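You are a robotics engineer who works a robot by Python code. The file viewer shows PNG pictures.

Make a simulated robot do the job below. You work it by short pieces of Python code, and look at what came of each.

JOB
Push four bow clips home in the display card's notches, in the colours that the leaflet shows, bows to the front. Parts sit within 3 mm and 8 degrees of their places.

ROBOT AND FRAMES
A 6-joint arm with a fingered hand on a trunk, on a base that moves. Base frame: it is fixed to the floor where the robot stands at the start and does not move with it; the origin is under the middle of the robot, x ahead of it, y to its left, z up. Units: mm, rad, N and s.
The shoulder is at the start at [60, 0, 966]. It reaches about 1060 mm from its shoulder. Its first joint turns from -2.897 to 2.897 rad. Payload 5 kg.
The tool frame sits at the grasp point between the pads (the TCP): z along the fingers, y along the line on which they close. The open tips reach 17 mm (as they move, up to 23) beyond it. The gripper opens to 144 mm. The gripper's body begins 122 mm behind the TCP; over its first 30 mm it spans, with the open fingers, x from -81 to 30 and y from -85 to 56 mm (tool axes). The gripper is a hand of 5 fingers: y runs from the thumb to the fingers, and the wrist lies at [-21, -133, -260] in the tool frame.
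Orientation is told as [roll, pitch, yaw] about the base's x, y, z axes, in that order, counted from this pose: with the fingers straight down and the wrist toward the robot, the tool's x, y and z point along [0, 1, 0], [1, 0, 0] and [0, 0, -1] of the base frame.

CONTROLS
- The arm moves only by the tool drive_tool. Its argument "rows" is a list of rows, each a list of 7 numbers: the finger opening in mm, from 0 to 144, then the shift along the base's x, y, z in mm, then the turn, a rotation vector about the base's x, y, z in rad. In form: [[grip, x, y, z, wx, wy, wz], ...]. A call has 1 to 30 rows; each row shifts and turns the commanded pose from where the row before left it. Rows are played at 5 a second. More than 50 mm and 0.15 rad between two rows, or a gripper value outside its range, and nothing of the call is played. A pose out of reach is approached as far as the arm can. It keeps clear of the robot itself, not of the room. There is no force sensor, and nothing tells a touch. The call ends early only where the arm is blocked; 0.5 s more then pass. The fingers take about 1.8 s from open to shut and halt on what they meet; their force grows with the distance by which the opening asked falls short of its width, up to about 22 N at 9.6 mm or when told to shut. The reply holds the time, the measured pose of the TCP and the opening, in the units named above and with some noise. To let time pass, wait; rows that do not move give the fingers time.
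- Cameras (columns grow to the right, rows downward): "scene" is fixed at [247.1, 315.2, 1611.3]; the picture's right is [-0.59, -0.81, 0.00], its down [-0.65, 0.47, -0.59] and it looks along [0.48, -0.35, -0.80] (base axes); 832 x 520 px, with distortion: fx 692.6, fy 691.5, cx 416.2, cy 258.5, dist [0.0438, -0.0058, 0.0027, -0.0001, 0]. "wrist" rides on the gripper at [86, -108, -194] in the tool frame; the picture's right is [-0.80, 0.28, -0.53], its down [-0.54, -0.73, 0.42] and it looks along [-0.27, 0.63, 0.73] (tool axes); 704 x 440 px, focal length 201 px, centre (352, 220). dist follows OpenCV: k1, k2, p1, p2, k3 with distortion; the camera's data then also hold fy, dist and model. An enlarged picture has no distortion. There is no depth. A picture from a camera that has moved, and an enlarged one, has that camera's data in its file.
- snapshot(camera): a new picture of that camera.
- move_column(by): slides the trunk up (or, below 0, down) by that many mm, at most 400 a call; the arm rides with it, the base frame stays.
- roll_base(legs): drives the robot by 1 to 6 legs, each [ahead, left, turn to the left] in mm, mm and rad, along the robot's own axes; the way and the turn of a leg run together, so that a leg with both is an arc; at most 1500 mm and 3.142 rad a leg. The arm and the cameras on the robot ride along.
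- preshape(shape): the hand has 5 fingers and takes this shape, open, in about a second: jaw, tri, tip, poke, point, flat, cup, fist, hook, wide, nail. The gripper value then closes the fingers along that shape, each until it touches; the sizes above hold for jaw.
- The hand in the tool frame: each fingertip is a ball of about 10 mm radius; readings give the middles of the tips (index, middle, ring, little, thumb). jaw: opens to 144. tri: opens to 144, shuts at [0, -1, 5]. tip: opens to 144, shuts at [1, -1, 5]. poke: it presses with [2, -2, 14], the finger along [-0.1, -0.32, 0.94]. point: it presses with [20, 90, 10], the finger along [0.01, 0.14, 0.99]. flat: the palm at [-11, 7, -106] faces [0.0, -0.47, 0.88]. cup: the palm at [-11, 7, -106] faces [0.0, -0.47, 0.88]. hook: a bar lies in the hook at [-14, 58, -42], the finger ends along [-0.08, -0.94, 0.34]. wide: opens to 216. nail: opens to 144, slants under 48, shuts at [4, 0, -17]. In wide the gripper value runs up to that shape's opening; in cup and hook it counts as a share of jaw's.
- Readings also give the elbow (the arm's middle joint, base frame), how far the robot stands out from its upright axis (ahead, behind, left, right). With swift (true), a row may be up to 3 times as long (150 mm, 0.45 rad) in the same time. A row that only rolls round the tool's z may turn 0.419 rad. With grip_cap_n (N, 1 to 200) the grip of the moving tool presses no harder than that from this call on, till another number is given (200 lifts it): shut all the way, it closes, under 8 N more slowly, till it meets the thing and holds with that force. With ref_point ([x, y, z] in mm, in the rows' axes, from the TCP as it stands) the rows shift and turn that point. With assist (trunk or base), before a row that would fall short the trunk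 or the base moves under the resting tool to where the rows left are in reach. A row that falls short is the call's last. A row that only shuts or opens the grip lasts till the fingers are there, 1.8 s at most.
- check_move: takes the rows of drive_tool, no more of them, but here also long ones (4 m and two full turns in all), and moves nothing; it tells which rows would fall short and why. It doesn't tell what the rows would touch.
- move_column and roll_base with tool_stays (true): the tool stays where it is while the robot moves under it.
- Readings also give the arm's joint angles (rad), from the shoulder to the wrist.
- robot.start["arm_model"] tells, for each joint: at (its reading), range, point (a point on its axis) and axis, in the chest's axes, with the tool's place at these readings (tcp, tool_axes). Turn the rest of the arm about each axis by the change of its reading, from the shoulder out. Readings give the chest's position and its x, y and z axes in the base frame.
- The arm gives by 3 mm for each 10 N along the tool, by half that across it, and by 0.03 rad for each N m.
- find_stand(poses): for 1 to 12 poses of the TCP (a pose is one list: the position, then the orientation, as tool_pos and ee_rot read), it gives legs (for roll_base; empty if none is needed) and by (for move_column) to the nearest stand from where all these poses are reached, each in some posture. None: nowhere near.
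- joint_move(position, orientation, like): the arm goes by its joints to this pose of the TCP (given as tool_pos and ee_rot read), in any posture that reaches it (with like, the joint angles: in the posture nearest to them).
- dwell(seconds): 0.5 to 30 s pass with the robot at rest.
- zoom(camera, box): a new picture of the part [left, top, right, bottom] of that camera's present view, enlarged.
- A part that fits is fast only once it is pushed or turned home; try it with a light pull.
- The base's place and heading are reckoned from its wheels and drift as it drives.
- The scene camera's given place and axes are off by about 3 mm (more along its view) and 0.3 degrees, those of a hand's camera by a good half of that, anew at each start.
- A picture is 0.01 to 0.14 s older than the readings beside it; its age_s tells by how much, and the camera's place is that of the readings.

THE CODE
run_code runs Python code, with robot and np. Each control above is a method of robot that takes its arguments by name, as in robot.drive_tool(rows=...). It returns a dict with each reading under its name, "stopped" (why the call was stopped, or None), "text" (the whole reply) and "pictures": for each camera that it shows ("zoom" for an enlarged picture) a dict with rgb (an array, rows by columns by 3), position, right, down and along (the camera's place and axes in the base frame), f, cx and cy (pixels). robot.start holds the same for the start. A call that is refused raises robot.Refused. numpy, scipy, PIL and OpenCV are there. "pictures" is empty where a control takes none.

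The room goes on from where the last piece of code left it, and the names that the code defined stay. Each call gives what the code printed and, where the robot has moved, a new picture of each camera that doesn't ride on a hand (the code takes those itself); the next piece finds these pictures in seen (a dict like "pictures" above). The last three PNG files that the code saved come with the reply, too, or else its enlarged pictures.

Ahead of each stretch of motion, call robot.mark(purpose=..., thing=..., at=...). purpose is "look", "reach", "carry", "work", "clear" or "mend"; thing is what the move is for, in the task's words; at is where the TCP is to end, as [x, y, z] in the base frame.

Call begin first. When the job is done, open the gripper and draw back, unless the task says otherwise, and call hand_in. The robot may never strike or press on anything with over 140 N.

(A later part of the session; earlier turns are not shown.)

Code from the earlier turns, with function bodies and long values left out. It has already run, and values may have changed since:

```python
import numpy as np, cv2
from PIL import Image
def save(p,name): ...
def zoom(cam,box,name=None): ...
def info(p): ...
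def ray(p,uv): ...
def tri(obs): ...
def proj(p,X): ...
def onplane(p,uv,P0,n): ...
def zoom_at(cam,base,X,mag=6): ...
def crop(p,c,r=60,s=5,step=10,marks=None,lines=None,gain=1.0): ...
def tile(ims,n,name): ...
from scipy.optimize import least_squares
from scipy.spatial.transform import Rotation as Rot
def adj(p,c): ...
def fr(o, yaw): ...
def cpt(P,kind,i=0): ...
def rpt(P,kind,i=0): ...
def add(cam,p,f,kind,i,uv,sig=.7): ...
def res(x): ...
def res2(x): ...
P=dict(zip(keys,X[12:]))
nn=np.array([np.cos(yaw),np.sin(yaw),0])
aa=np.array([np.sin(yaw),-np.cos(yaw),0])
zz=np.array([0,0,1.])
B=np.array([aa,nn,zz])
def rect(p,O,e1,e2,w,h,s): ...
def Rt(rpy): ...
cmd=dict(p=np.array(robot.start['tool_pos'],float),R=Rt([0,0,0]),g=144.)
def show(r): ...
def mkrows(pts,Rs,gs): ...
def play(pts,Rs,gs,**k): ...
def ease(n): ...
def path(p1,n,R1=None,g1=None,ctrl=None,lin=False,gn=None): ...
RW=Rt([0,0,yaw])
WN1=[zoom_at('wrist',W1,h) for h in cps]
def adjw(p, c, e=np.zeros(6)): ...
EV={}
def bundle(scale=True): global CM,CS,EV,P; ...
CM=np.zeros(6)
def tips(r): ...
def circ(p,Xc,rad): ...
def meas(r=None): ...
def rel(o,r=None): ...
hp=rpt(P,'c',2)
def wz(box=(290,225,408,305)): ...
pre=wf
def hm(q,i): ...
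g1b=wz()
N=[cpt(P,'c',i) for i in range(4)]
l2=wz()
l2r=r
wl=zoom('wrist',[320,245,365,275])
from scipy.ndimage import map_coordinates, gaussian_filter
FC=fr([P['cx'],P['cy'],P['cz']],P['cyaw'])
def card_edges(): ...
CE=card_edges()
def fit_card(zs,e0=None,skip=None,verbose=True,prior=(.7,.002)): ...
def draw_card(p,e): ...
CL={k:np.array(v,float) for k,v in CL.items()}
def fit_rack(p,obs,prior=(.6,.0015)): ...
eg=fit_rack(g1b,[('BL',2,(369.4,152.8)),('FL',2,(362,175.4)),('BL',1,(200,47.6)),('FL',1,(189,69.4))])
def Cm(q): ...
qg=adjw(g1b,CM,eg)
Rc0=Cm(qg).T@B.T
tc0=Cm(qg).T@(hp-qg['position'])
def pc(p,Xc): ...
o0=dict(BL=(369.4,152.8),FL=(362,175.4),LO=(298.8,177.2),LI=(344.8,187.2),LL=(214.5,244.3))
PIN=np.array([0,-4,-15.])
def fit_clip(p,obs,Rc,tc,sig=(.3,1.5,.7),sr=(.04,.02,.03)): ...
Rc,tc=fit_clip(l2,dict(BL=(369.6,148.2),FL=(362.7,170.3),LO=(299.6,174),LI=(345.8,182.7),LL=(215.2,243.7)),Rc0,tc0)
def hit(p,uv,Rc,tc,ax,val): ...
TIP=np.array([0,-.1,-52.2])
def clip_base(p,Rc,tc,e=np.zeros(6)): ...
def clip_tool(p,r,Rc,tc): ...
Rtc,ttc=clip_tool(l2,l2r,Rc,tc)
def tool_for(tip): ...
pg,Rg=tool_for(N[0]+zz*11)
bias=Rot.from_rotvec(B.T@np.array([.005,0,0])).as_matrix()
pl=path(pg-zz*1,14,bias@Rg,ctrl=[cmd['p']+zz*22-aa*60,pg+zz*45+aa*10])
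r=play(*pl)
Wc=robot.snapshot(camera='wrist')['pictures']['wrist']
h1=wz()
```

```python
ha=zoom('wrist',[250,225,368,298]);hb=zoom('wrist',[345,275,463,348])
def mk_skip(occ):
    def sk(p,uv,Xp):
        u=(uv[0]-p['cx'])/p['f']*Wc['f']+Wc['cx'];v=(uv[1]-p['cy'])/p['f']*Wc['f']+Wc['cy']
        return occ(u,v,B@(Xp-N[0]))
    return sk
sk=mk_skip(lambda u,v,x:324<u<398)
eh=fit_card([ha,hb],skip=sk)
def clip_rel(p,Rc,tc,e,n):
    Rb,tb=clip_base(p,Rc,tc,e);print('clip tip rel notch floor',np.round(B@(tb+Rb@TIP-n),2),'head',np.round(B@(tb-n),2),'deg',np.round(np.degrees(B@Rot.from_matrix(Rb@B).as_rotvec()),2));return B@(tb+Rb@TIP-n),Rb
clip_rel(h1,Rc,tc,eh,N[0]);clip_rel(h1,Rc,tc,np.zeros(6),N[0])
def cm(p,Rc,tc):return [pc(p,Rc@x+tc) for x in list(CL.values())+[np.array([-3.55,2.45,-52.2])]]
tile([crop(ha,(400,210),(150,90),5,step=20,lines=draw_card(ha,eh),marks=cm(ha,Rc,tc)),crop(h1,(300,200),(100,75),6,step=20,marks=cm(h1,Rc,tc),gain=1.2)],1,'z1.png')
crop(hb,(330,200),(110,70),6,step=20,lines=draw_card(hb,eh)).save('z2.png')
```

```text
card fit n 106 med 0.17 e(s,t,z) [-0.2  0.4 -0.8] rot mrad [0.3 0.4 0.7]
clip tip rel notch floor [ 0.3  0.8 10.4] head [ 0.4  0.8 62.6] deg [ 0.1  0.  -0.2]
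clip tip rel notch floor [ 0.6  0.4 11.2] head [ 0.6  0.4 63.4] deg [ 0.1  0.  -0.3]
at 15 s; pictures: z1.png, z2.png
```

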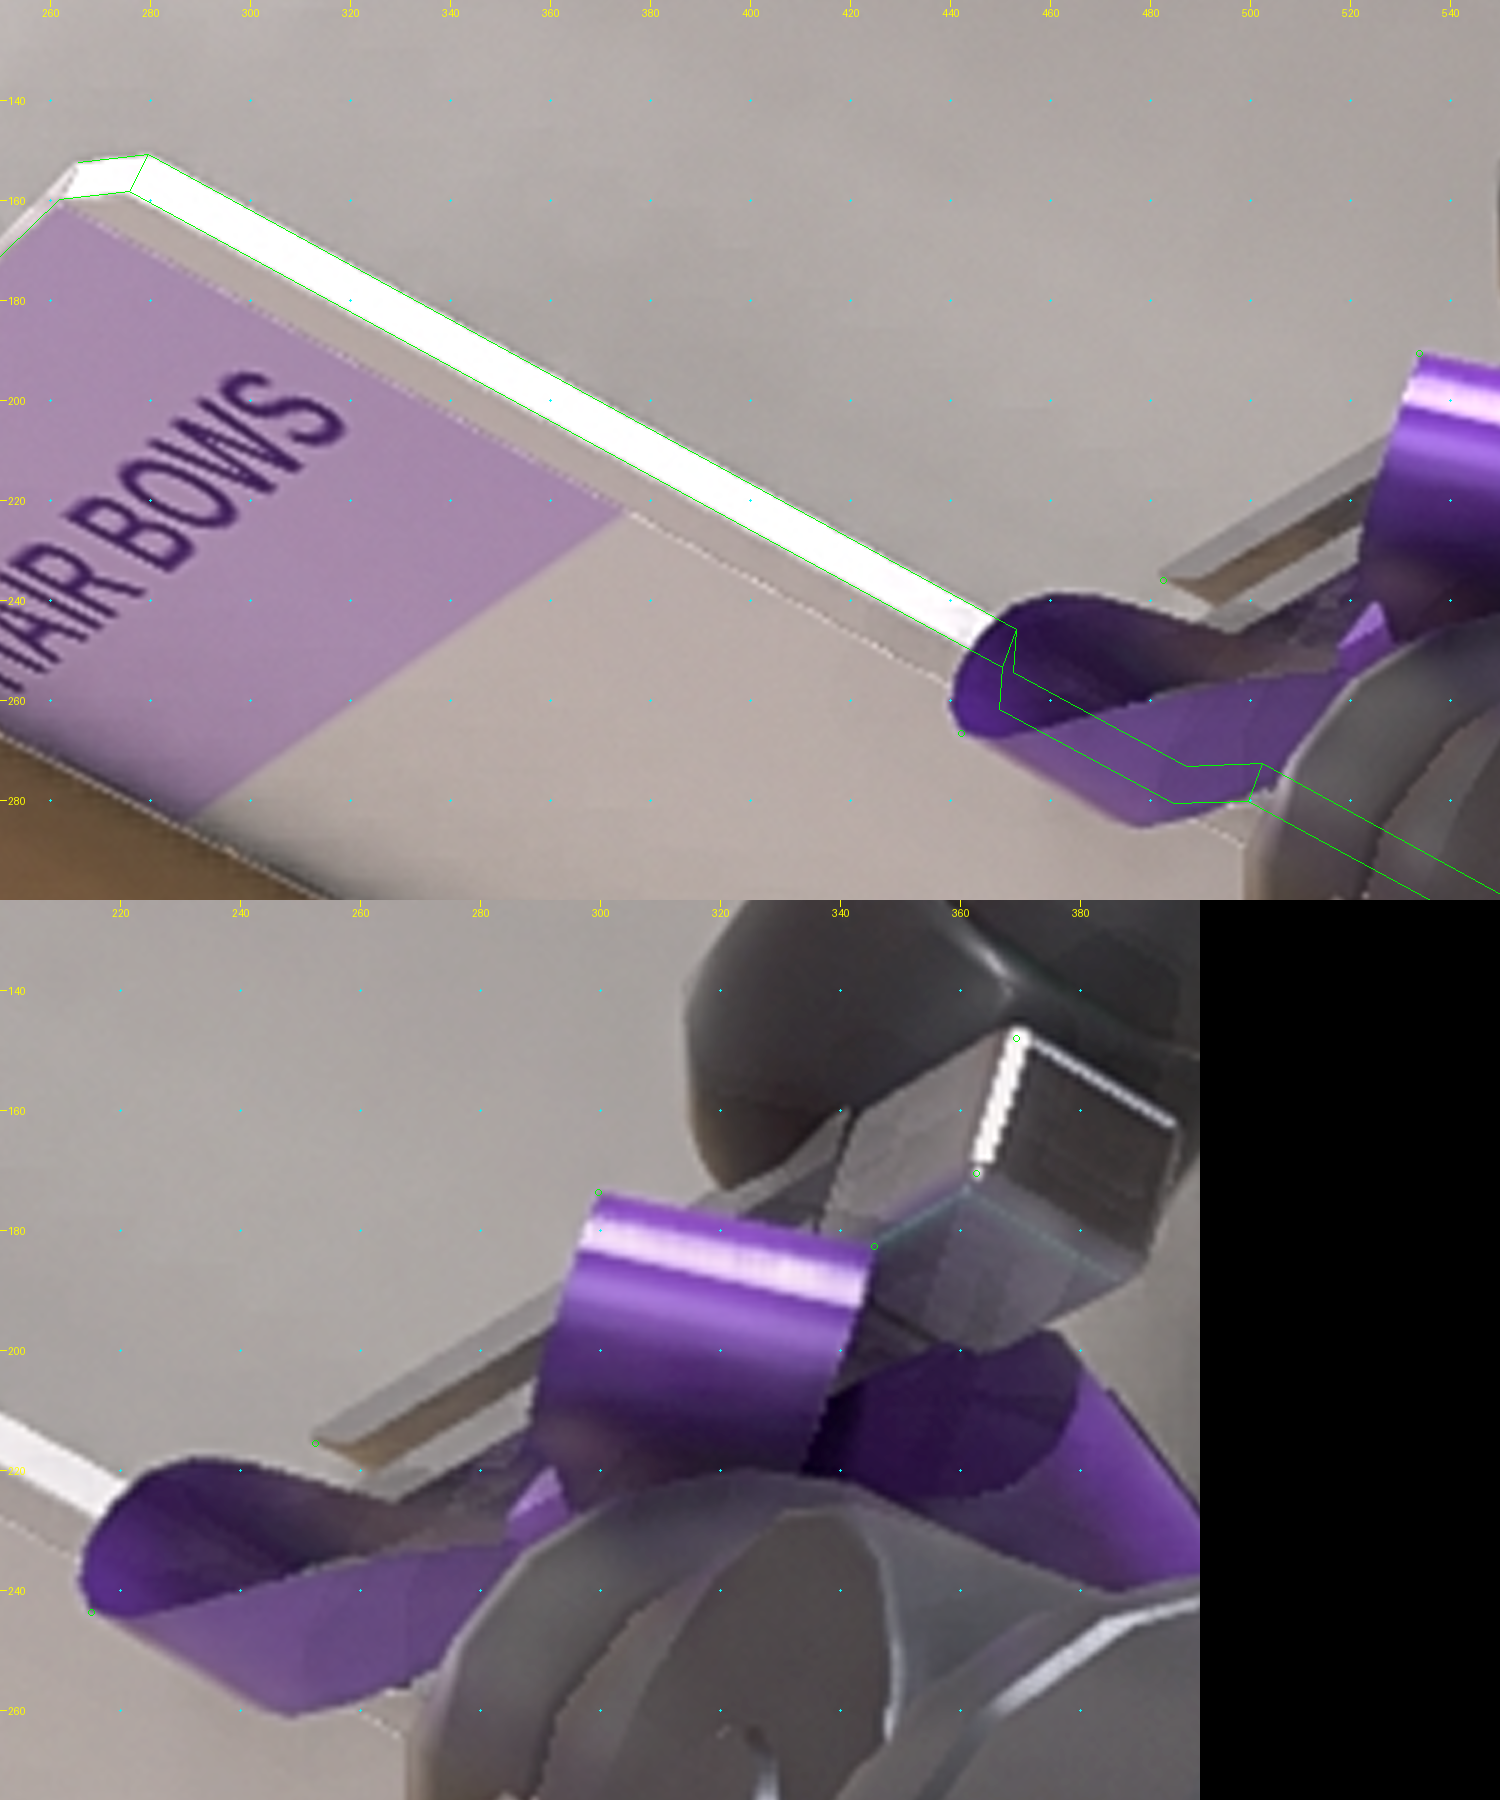

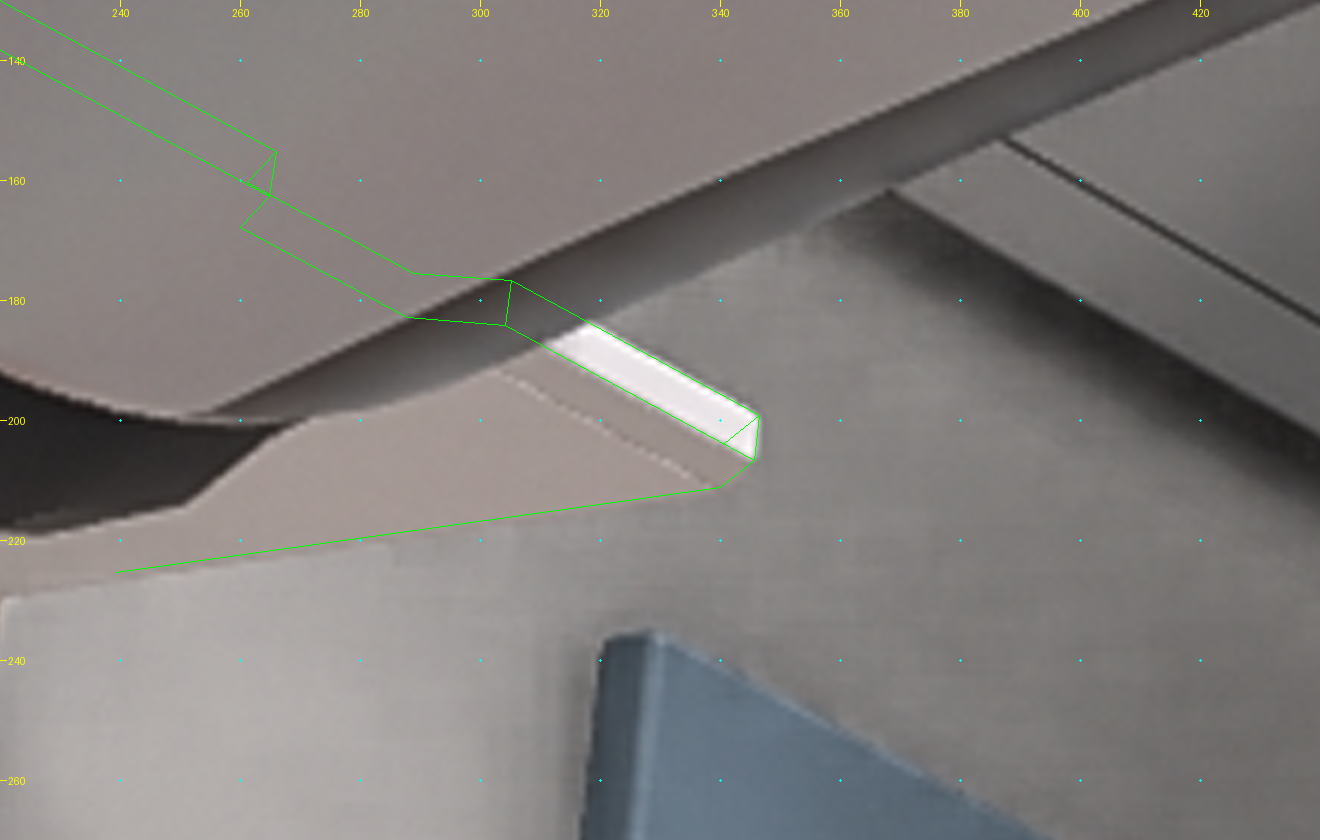

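```python
r=play(*path(cmd['p']-aa*.3-nn*.7-zz*8.5,3));rel(N[0])
def look_card(n,boxes=([250,225,368,298],[345,275,463,348]),occ=lambda u,v,x:324<u<398):
    global h1,ha,hb,eh
    h1=wz();zs=[zoom('wrist',list(b)) for b in boxes];ha,hb=zs[0],zs[-1]
    eh=fit_card(zs,skip=mk_skip(occ));o=clip_rel(h1,Rc,tc,eh,n)
    tile([crop(h1,(290,190),(130,80),6,step=20,marks=cm(h1,Rc,tc),lines=draw_card(h1,eh),gain=1.2)],1,'z1.png');return o
o=look_card(N[0])
```

```text
t 15.7 pos [635.8, 306.6, 902.7] rot [0.003, -0.009, 0.18] gap 20.4 stopped None | cmd [637.5 306.5 902.3] chest [0.7, 1.2, 965.6] base [-2.2, 0.3, -0.004]
  tips [[2.0, 15.9, 3.8], [-11.1, -3.4, -83.8], [-35.4, -5.0, -93.4], [-51.3, -7.8, -100.5], [0.1, -16.2, 2.5]]
TCP rel (s,t,z) [-0.2 -8.7 44.6] rot err (s,t,z) [  9.    2.9 -24.7] mrad
card fit n 109 med 0.13 e(s,t,z) [ 2.5  0.8 -2.6] rot mrad [-0.  -0.6  1.2]
clip tip rel notch floor [ 0.5  0.6 -0.7] head [ 0.6  0.6 51.5] deg [ 0.1  0.1 -0.2]
at 16 s; pictures: scene, z1.png
```

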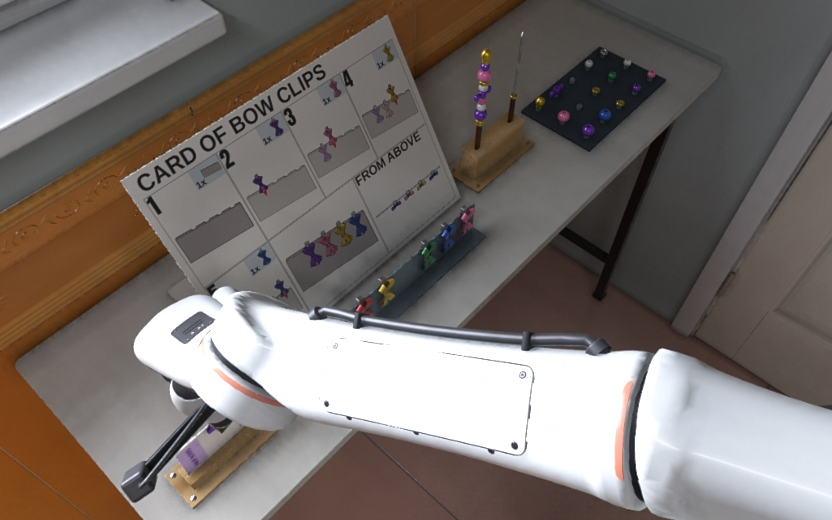

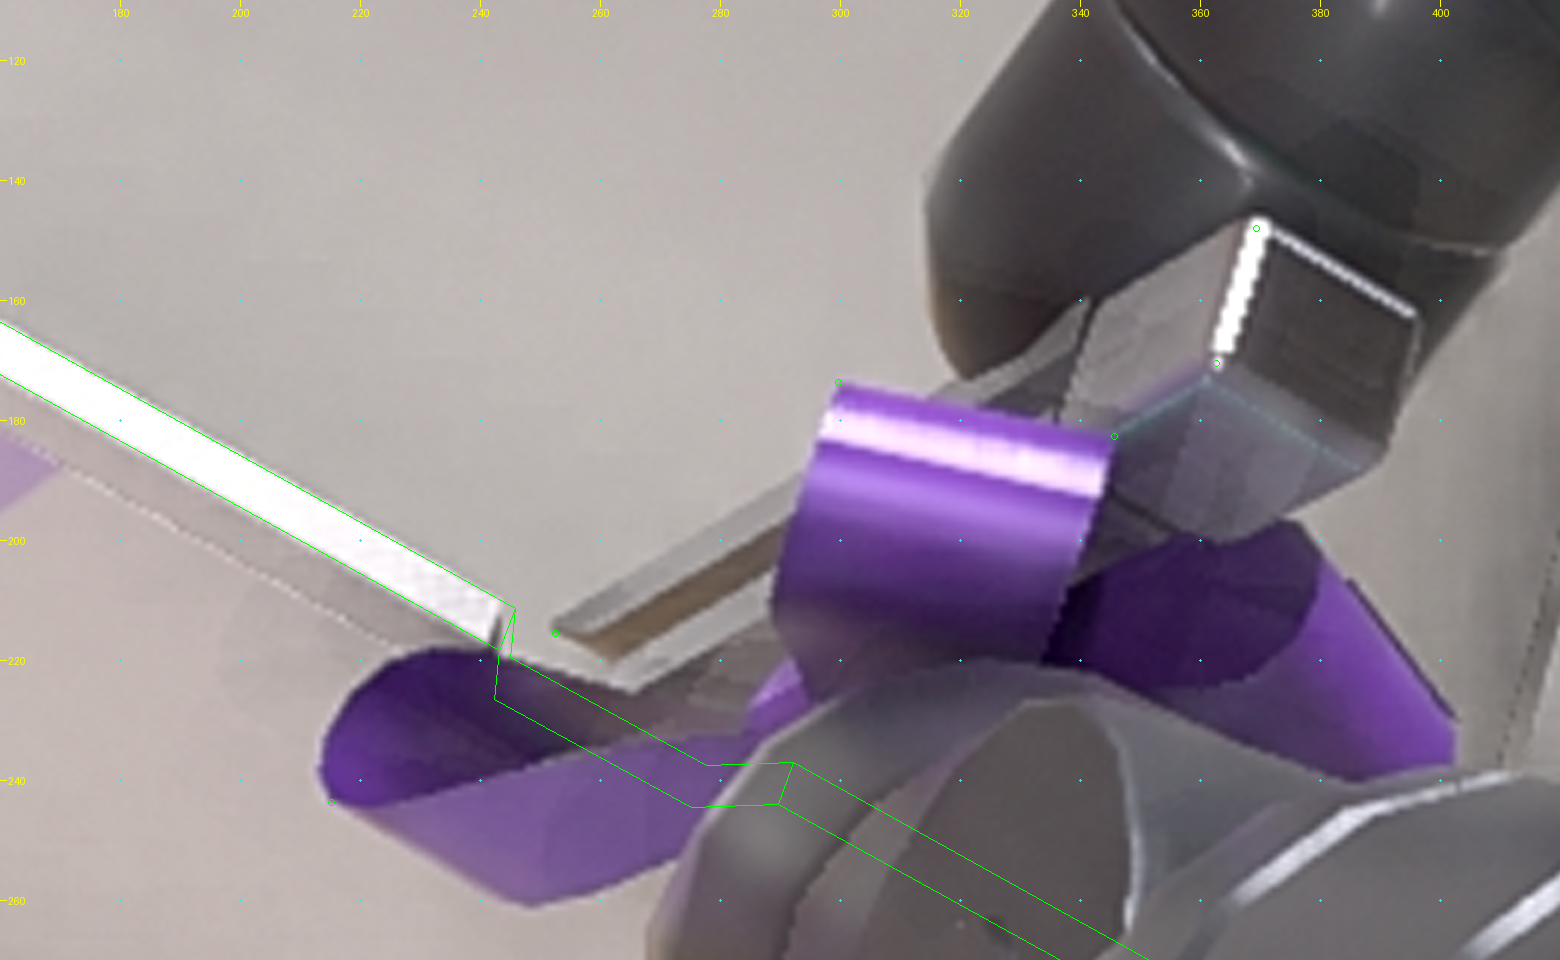

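```python
info(h1);info(Wc)
clip_rel(h1,Rc,tc,np.zeros(6),N[0])
print(B@(h1['position']-Wc['position']))
tile([crop(ha,(380,190),(130,70),6,step=20,lines=draw_card(ha,eh)),crop(hb,(340,200),(130,50),6,step=20,lines=draw_card(hb,eh))],1,'z1.png')
```

```text
{'position': [514.5, 372.3, 1094.8], 'right': [0.4164, -0.7351, 0.5349], 'down': [-0.6126, -0.6617, -0.4322], 'along': [0.6718, -0.1477, -0.7259], 'f': 1106.3, 'cx': 368.5, 'cy': -27.5, 'age_s': 0.024} (440, 704, 3)
{'position': [515.9, 370.4, 1104.1], 'right': [0.4169, -0.734, 0.5363], 'down': [-0.6132, -0.6626, -0.4301], 'along': [0.6709, -0.1496, -0.7262], 'f': 201.1, 'cx': 352.0, 'cy': 220.0, 'age_s': 0.041} (440, 704, 3)
clip tip rel notch floor [-2.1 -0.3  1.9] head [-2.  -0.3 54.1] deg [ 0.1  0.1 -0.3]
[-2.1 -1.  -9.3]
at 16 s; pictures: z1.png
```

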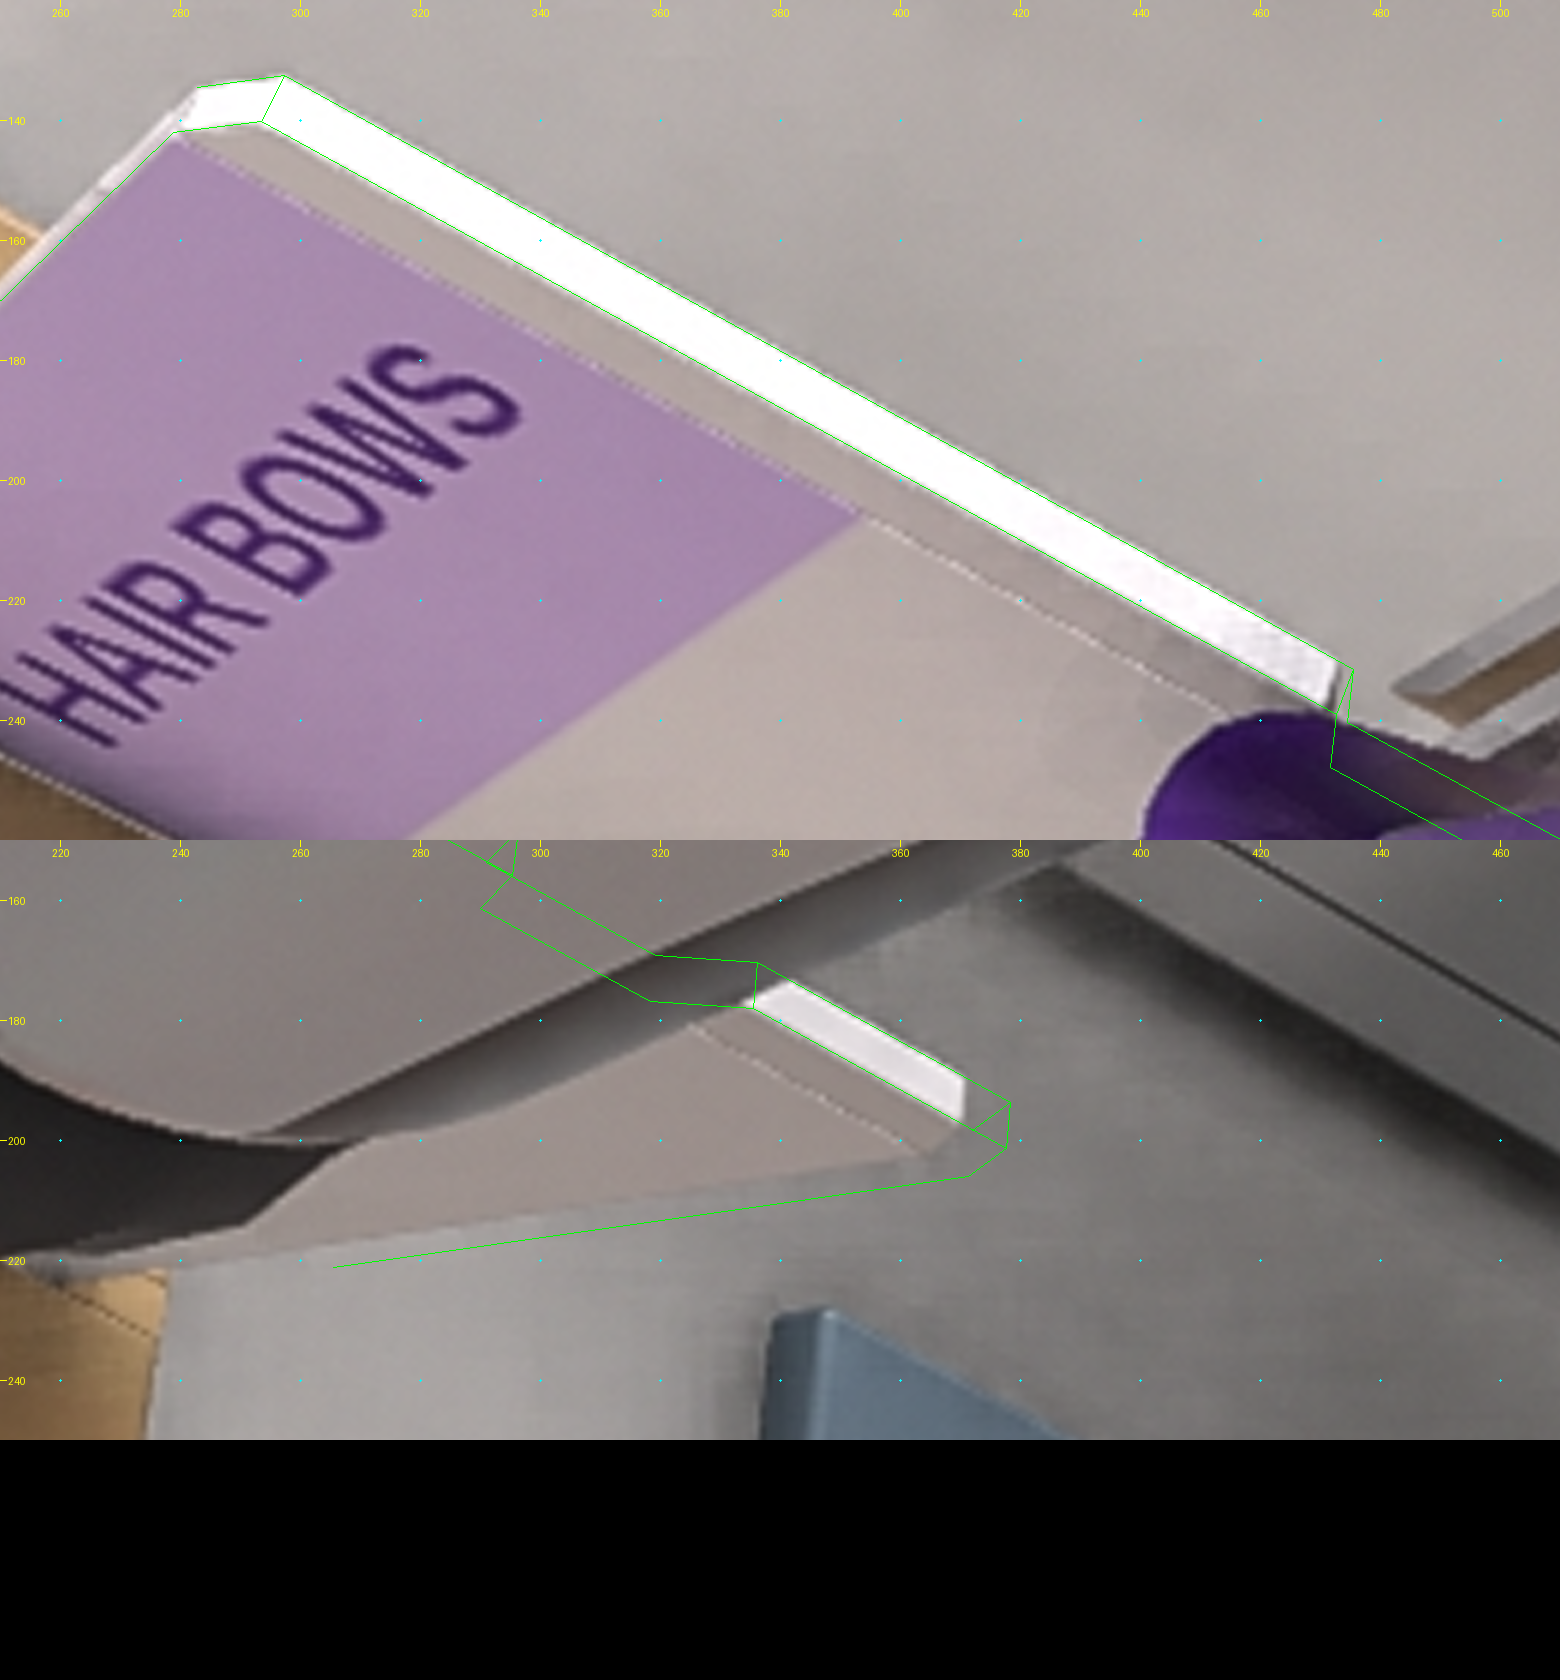

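```python
def card_score(zs,e,skip):
    sc=0
    for p in zs:
        g=gaussian_filter(p['rgb'].astype(float).mean(2),.7);q=adjw(p,CM,e);H,Wd=g.shape
        for A,Bq,kind in CE:
            if kind not in('x','e','sf'):continue
            XX=A+(Bq-A)*np.linspace(.2,.8,6)[:,None];uv=proj(q,XX);tv=uv[-1]-uv[0];tv/=np.linalg.norm(tv);nv=np.array([-tv[1],tv[0]])
            for u,Xp in zip(uv,XX):
                if 12<u[0]<Wd-12 and 12<u[1]<H-12 and not skip(p,u,Xp):
                    c=np.array([u+nv,u-nv]);v=map_coordinates(g,[c[:,1],c[:,0]],order=1);sc+=min(abs(v[0]-v[1]),30)
    return sc
def fit_card_ms(zs,skip):
    out=[]
    for ds in(-2,0,2):
        for dz in(-1.5,0,1.5):
            e=fit_card(zs,e0=np.r_[aa*ds+zz*dz,0,0,0],skip=skip,verbose=False,prior=(1.2,.002));out.append((card_score(zs,e,skip),e))
    out.sort(key=lambda o:-o[0]);print([int(o[0]) for o in out])
    return fit_card(zs,e0=out[0][1],skip=skip,prior=(1.2,.002))
eh=fit_card_ms([ha,hb],mk_skip(lambda u,v,x:331.5<u<398));o=clip_rel(h1,Rc,tc,eh,N[0])
tile([crop(ha,(380,190),(130,70),6,step=20,lines=draw_card(ha,eh)),crop(hb,(340,200),(130,50),6,step=20,lines=draw_card(hb,eh))],1,'z1.png')
```

```text
[707, 707, 707, 707, 707, 707, 707, 707, 707]
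card fit n 113 med 0.14 e(s,t,z) [ 2.5  0.7 -2.5] rot mrad [ 0.  -0.1  1.4]
clip tip rel notch floor [ 0.5  0.5 -0.6] head [ 0.6  0.5 51.6] deg [ 0.1  0.1 -0.2]
at 16 s; pictures: z1.png
```

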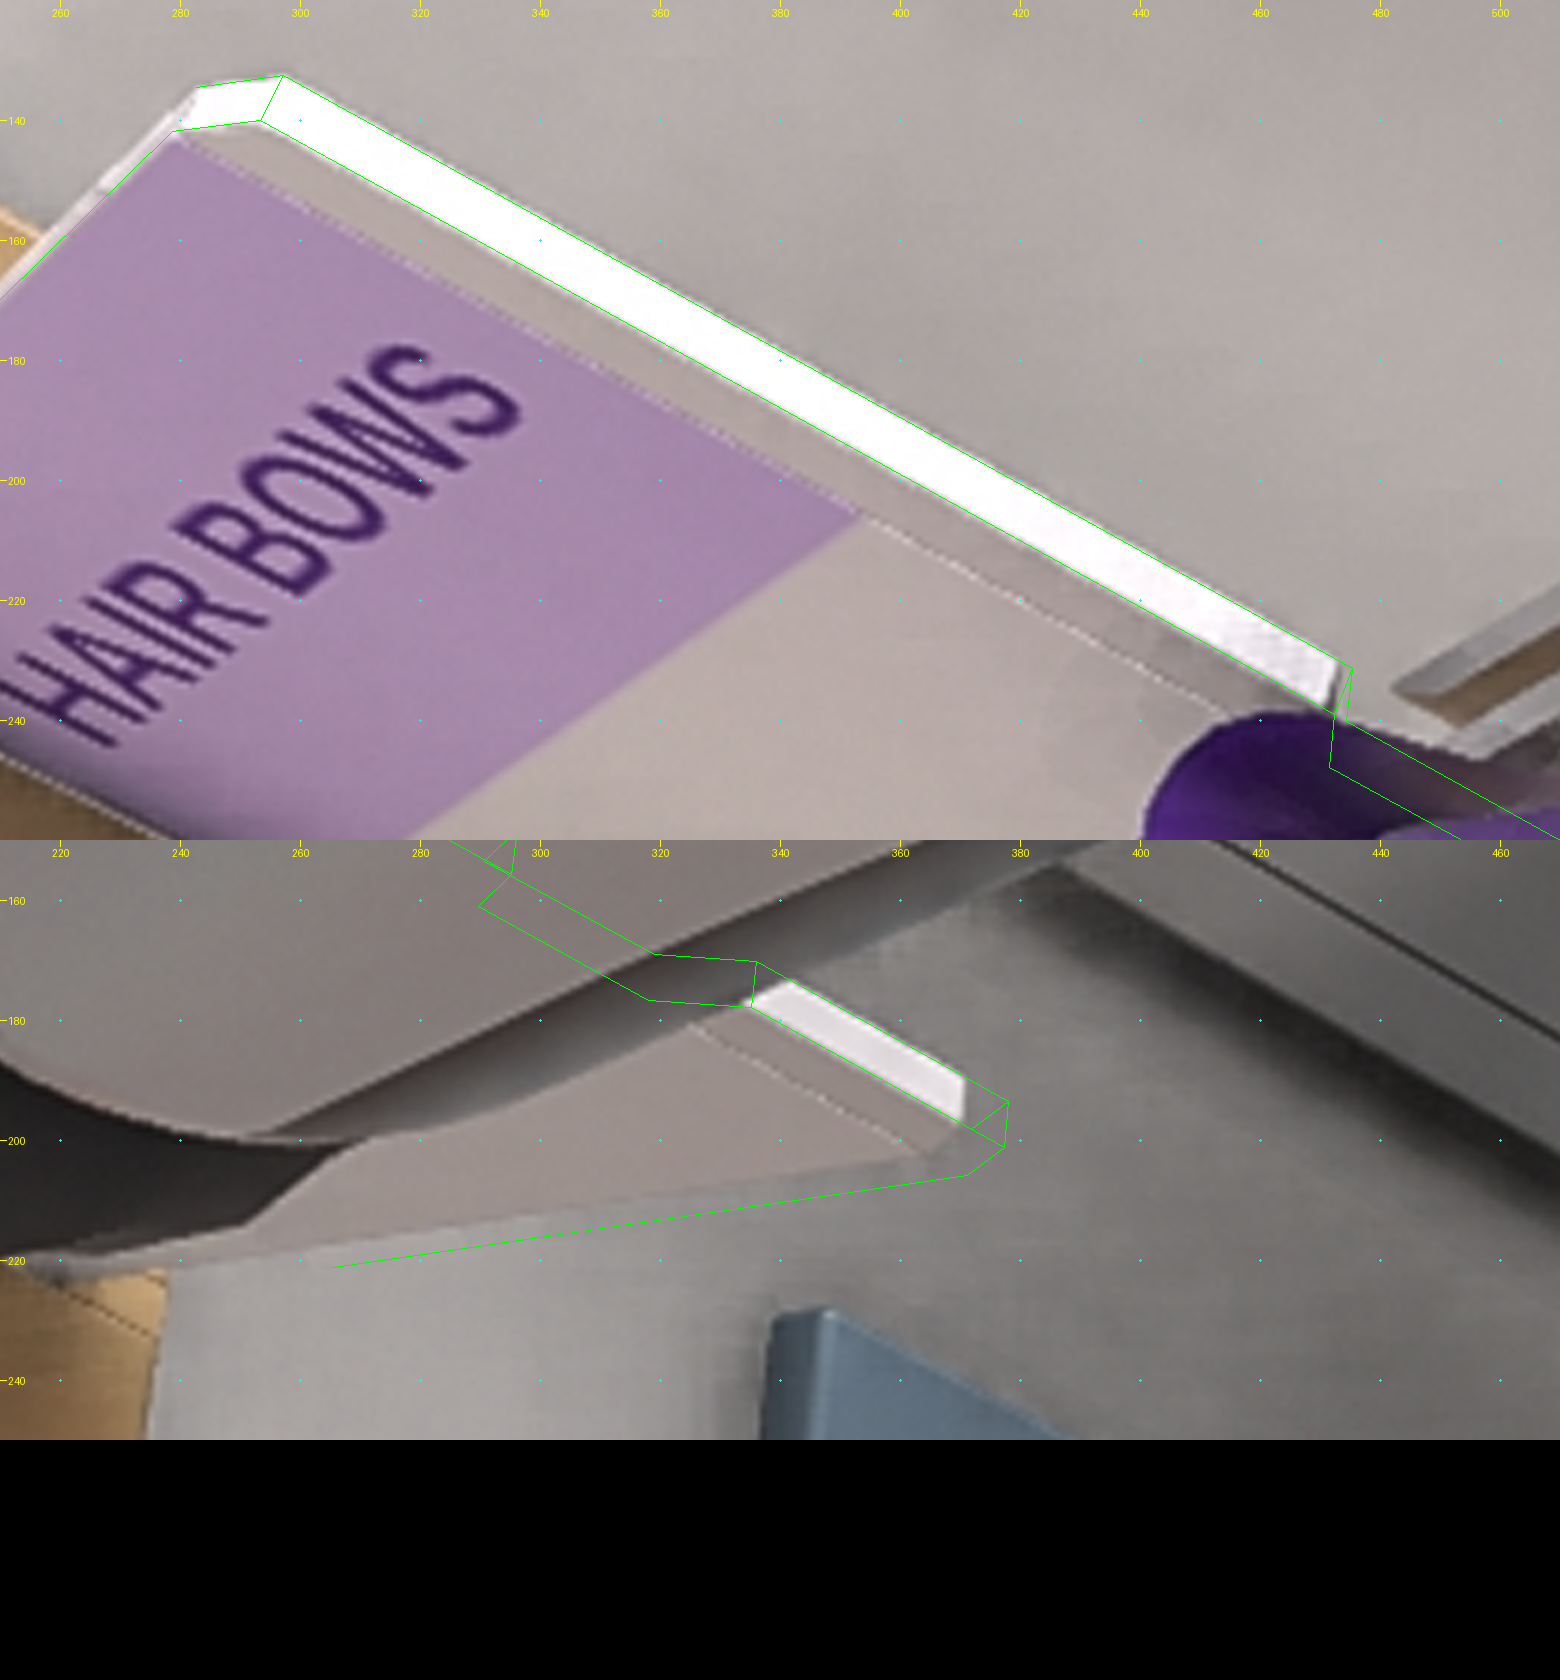

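```python
import inspect
def fit_pts(obs,prior=(1.2,.002)):
    def rs(e):return np.r_[np.concatenate([(proj(adjw(p,CM,e),Xp)[0]-uv)/.4 for p,Xp,uv in obs]),e[:3]/prior[0],e[3:]/prior[1]]
    s=least_squares(rs,np.zeros(6),x_scale=[1,1,1,.004,.004,.004]);print('pts fit',np.round(B@s.x[:3],2),np.round(B@s.x[3:]*1000,2),np.round(s.fun[:-6]*.4,1));return s.x
hc=P['ct']/2+.05
eh=fit_pts([(ha,FC(-51.1,hc,4),(297,132.5)),(ha,FC(-51.1,-hc,4),(293.3,140.3)),(ha,FC(-6.67,hc,4),(472.7,229.7)),(ha,FC(-6.67,-hc,4),(470.7,238)),(hb,FC(135.1,hc,4),(370.7,189.5)),(hb,FC(135.1,-hc,4),(370.3,197.3))])
o=clip_rel(h1,Rc,tc,eh,N[0])
tile([crop(ha,(380,190),(130,70),6,step=20,lines=draw_card(ha,eh)),crop(hb,(340,200),(130,50),6,step=20,lines=draw_card(hb,eh))],1,'z1.png')
```

```text
pts fit [ 2.1 -0.7  0.5] [-0.1 -1.   0.8] [ 0.2 -0.1 -0.1 -0.   0.4  0.3 -0.6 -0.1  0.2 -0.1 -0.1  0. ]
clip tip rel notch floor [ 0.1 -0.9  2.4] head [ 0.1 -1.  54.6] deg [ 0.1  0.1 -0.2]
at 16 s; pictures: z1.png
```

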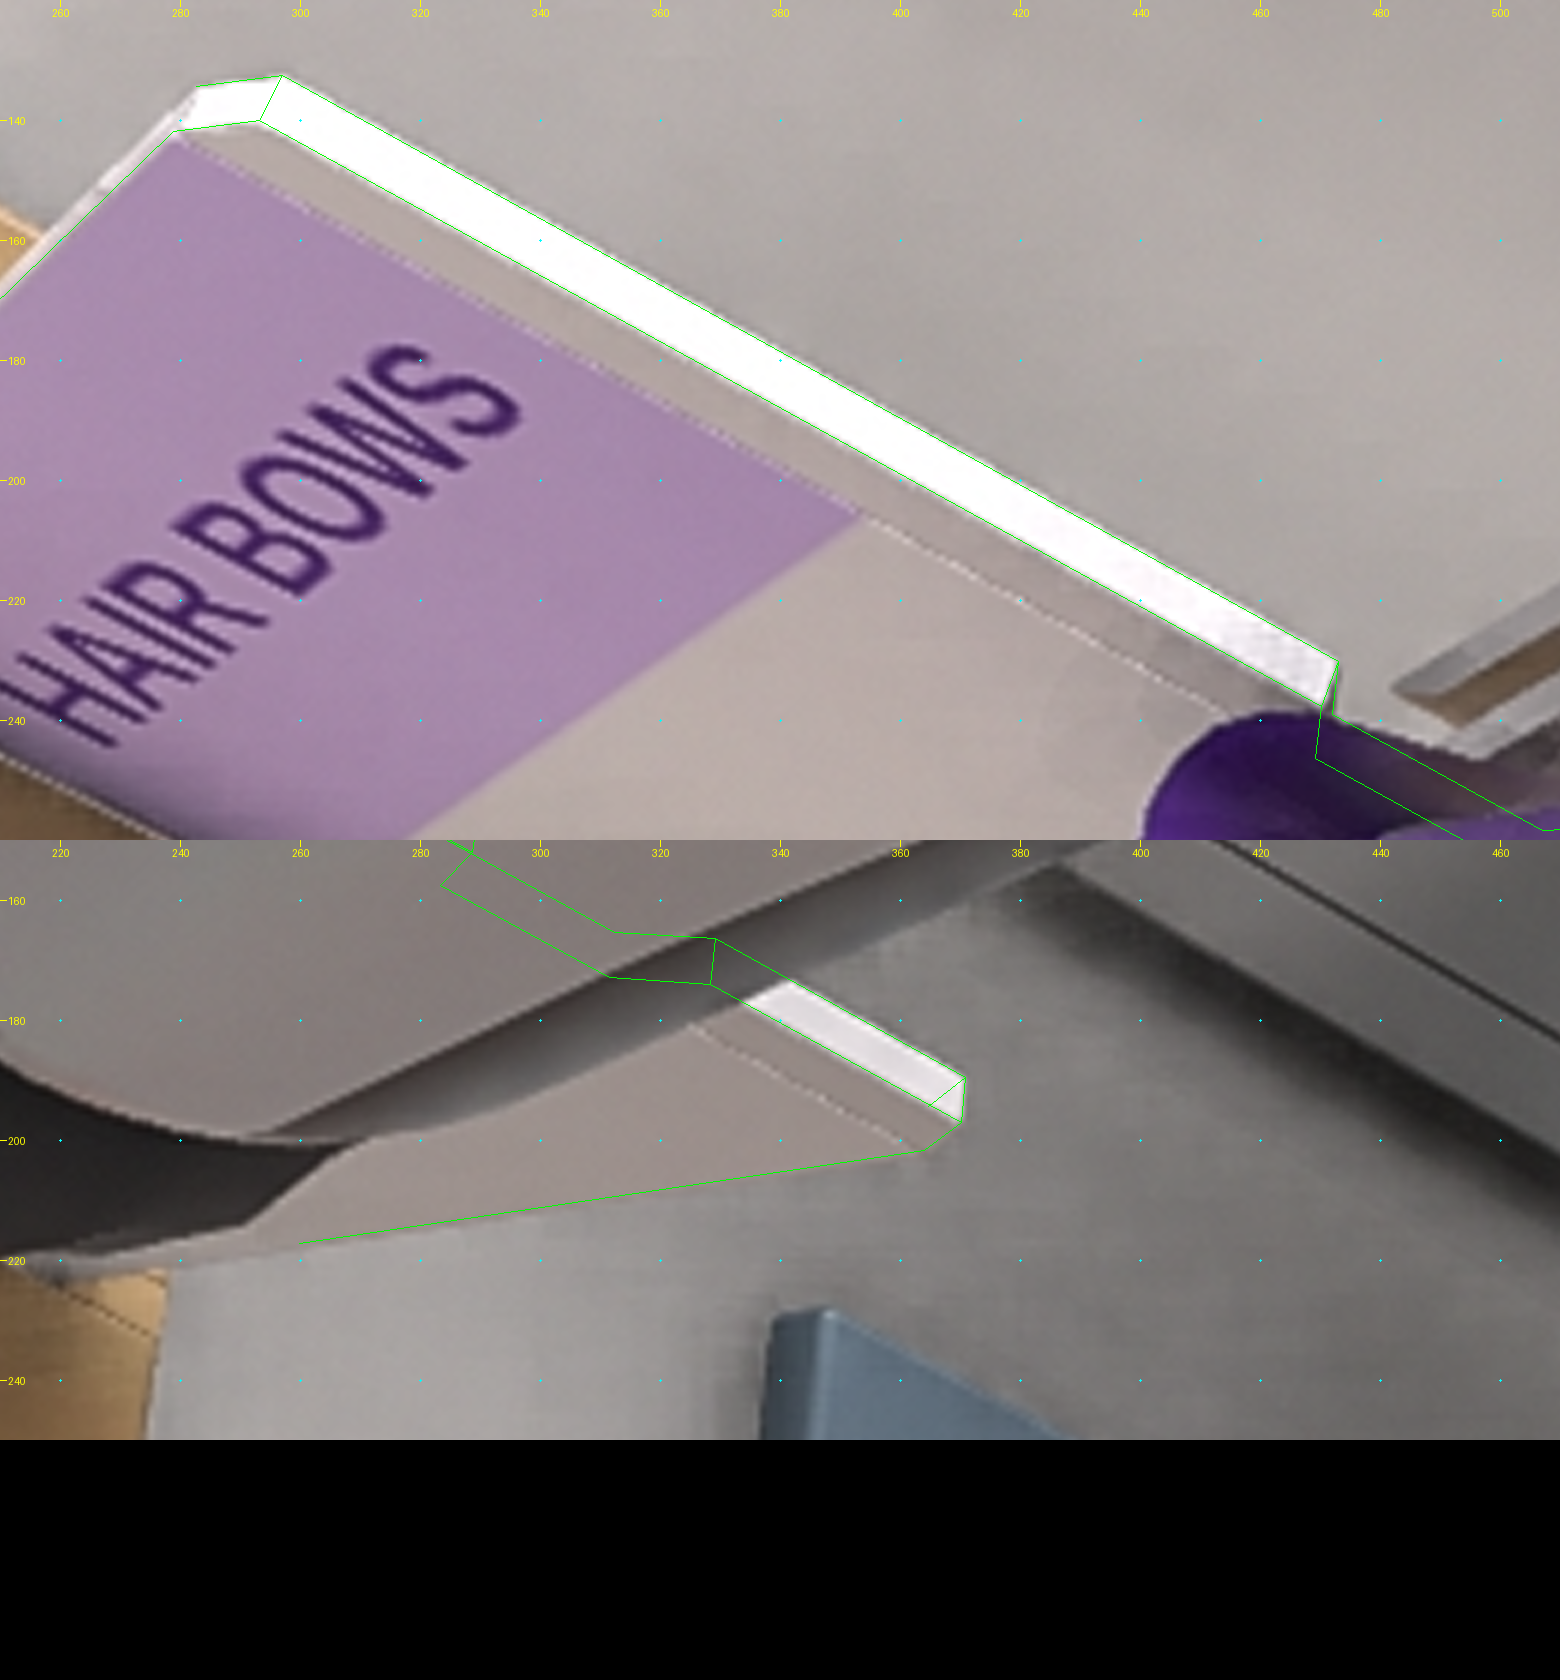

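```python
robot.mark(purpose='work',thing='purple bow clip',at=[float(v) for v in cmd['p']-zz*43.6])
p0=cmd['p'].copy()
r=play([p0+nn*.6-zz*1.5,p0+nn*.7-zz*4.5,p0+nn*.7-zz*8,p0+nn*.7-zz*11],[cmd['R']]*4,[0]*4);rel(N[0])
h1=wz();ha=zoom('wrist',[250,225,368,298]);hb=zoom('wrist',[345,275,463,348])
tile([crop(ha,(440,180),(170,80),4,step=20,marks=cm(ha,Rc,tc)),crop(hb,(370,190),(170,50),4,step=20)],1,'z1.png')
```

```text
t 16.8 pos [636.5, 305.8, 892.3] rot [0.003, -0.009, 0.18] gap 20.4 stopped None | cmd [638.2 306.7 891.3] chest [0.7, 1.2, 965.6] base [-2.2, 0.3, -0.004]
  tips [[2.0, 15.9, 3.8], [-11.1, -3.4, -83.8], [-35.4, -5.0, -93.4], [-51.3, -7.8, -100.5], [0.1, -16.2, 2.5]]
TCP rel (s,t,z) [ 0.7 -8.2 34.2] rot err (s,t,z) [  9.    2.9 -24.7] mrad
at 17 s; pictures: scene, z1.png
```

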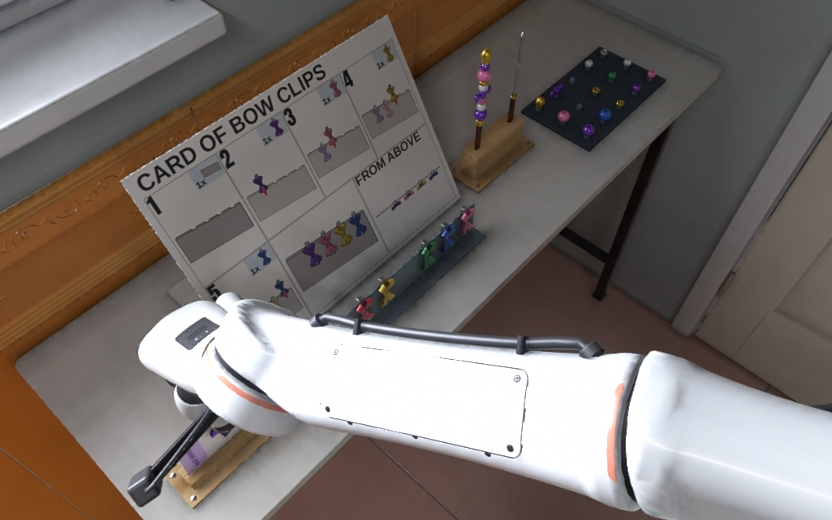

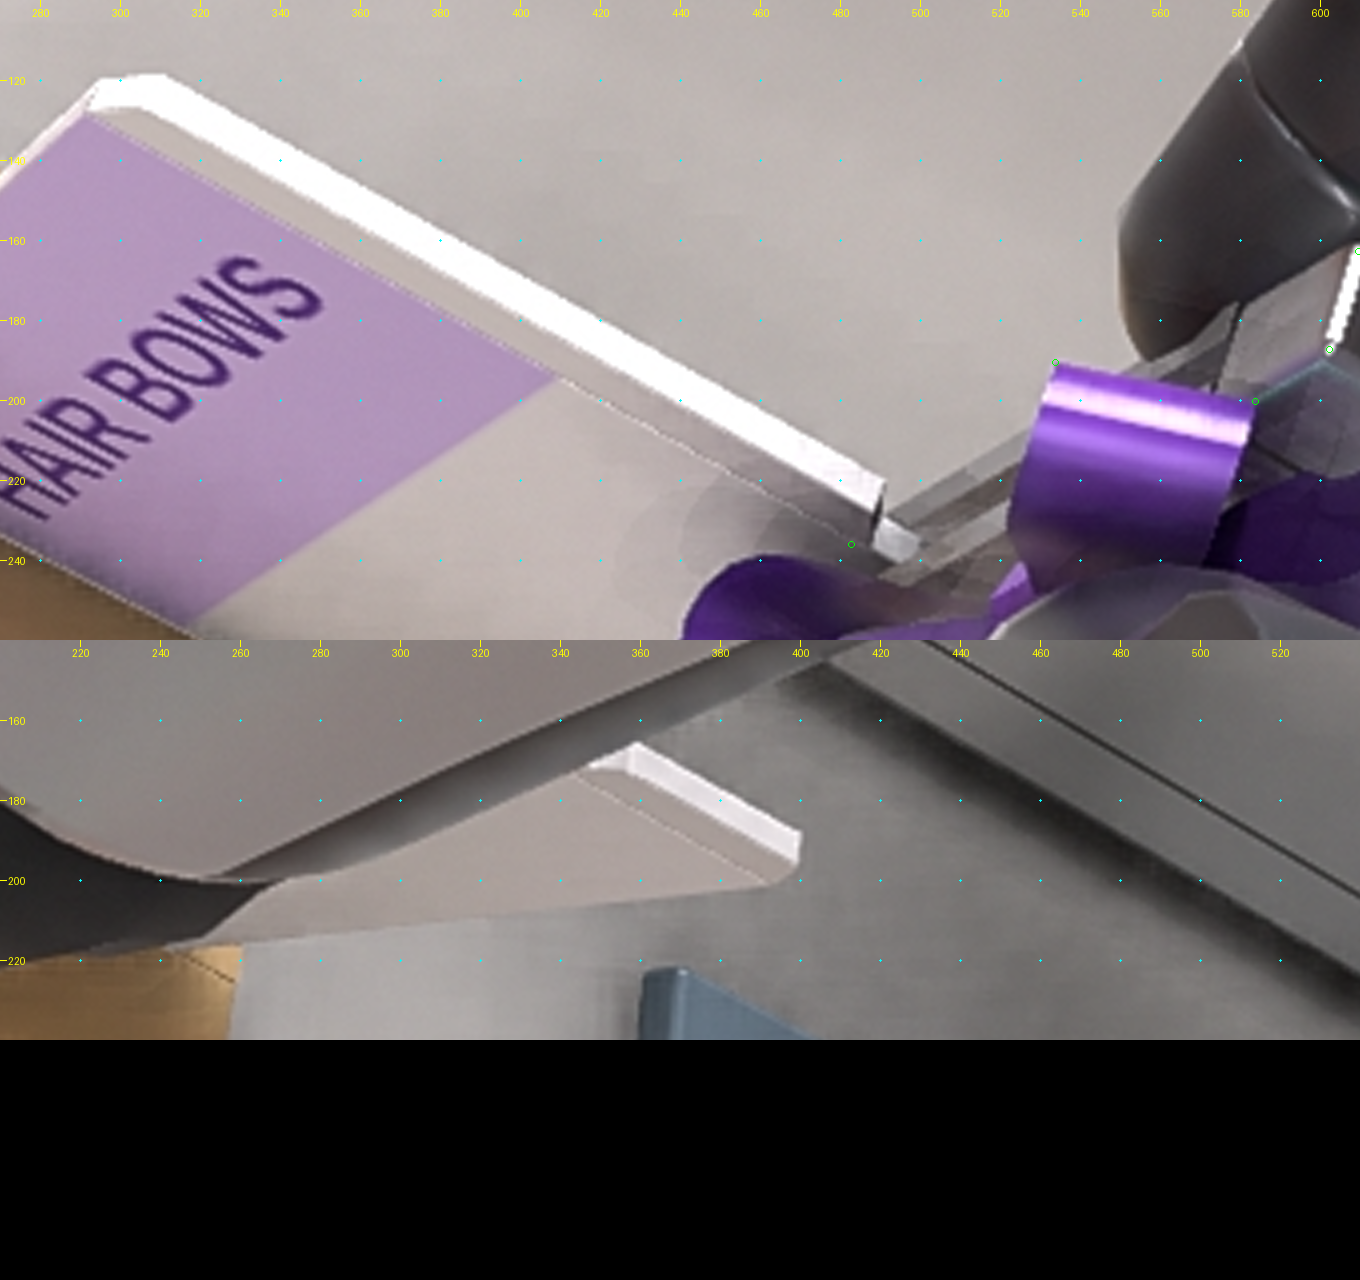

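```python
eh=fit_pts([(ha,FC(-51.1,hc,4),(310.5,118.5)),(ha,FC(-51.1,-hc,4),(306.5,126.5)),(ha,FC(-6.67,hc,4),(491,220.3)),(ha,FC(-6.67,-hc,4),(489,228.3)),(hb,FC(135.1,hc,4),(400,187.7)),(hb,FC(135.1,-hc,4),(399.5,195.5))])
o,_=clip_rel(h1,Rc,tc,eh,N[0])
dz=-41.4-o[2]-2.5
print(dz)
p0=cmd['p'].copy();ds=-np.clip(o[0],-1,1)*.7
r=play([p0+aa*ds*min(1,f*2)+zz*dz*f for f in(.1,.27,.46,.64,.79,.89,.96,1)],[cmd['R']]*8,[0]*8);rel(N[0])
h1=wz();ha=zoom('wrist',[250,215,368,288]);hb=zoom('wrist',[365,270,483,343])
tile([crop(ha,(490,170),(190,90),4,step=20,marks=cm(ha,Rc,tc)),crop(hb,(370,190),(190,80),4,step=20)],1,'z1.png')
```

```text
pts fit [ 1.1  1.5 -0.2] [ 0.3 -0.6  0.3] [ 0.1  0.2 -0.   0.2  0.5 -0.4 -0.5 -0.2  0.  -0.1 -0.1  0.2]
clip tip rel notch floor [ 0.5  0.  -7.8] head [ 0.6 -0.  44.4] deg [ 0.1  0.1 -0.2]
-36.07594918505301
t 18.7 pos [637.5, 306.2, 857.2] rot [0.003, -0.015, 0.181] gap 20.5 stopped None | cmd [638.1 307.  855.2] chest [0.4, 1.2, 965.7] base [-2.2, 0.3, -0.004]
  tips [[1.3, 14.1, 3.2], [-11.1, -3.4, -83.8], [-35.4, -5.0, -93.4], [-51.3, -7.8, -100.5], [0.1, -16.2, 2.5]]
TCP rel (s,t,z) [ 0.5 -7.2 -0.9] rot err (s,t,z) [ 15.    2.8 -23.7] mrad
at 19 s; pictures: scene, z1.png
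```

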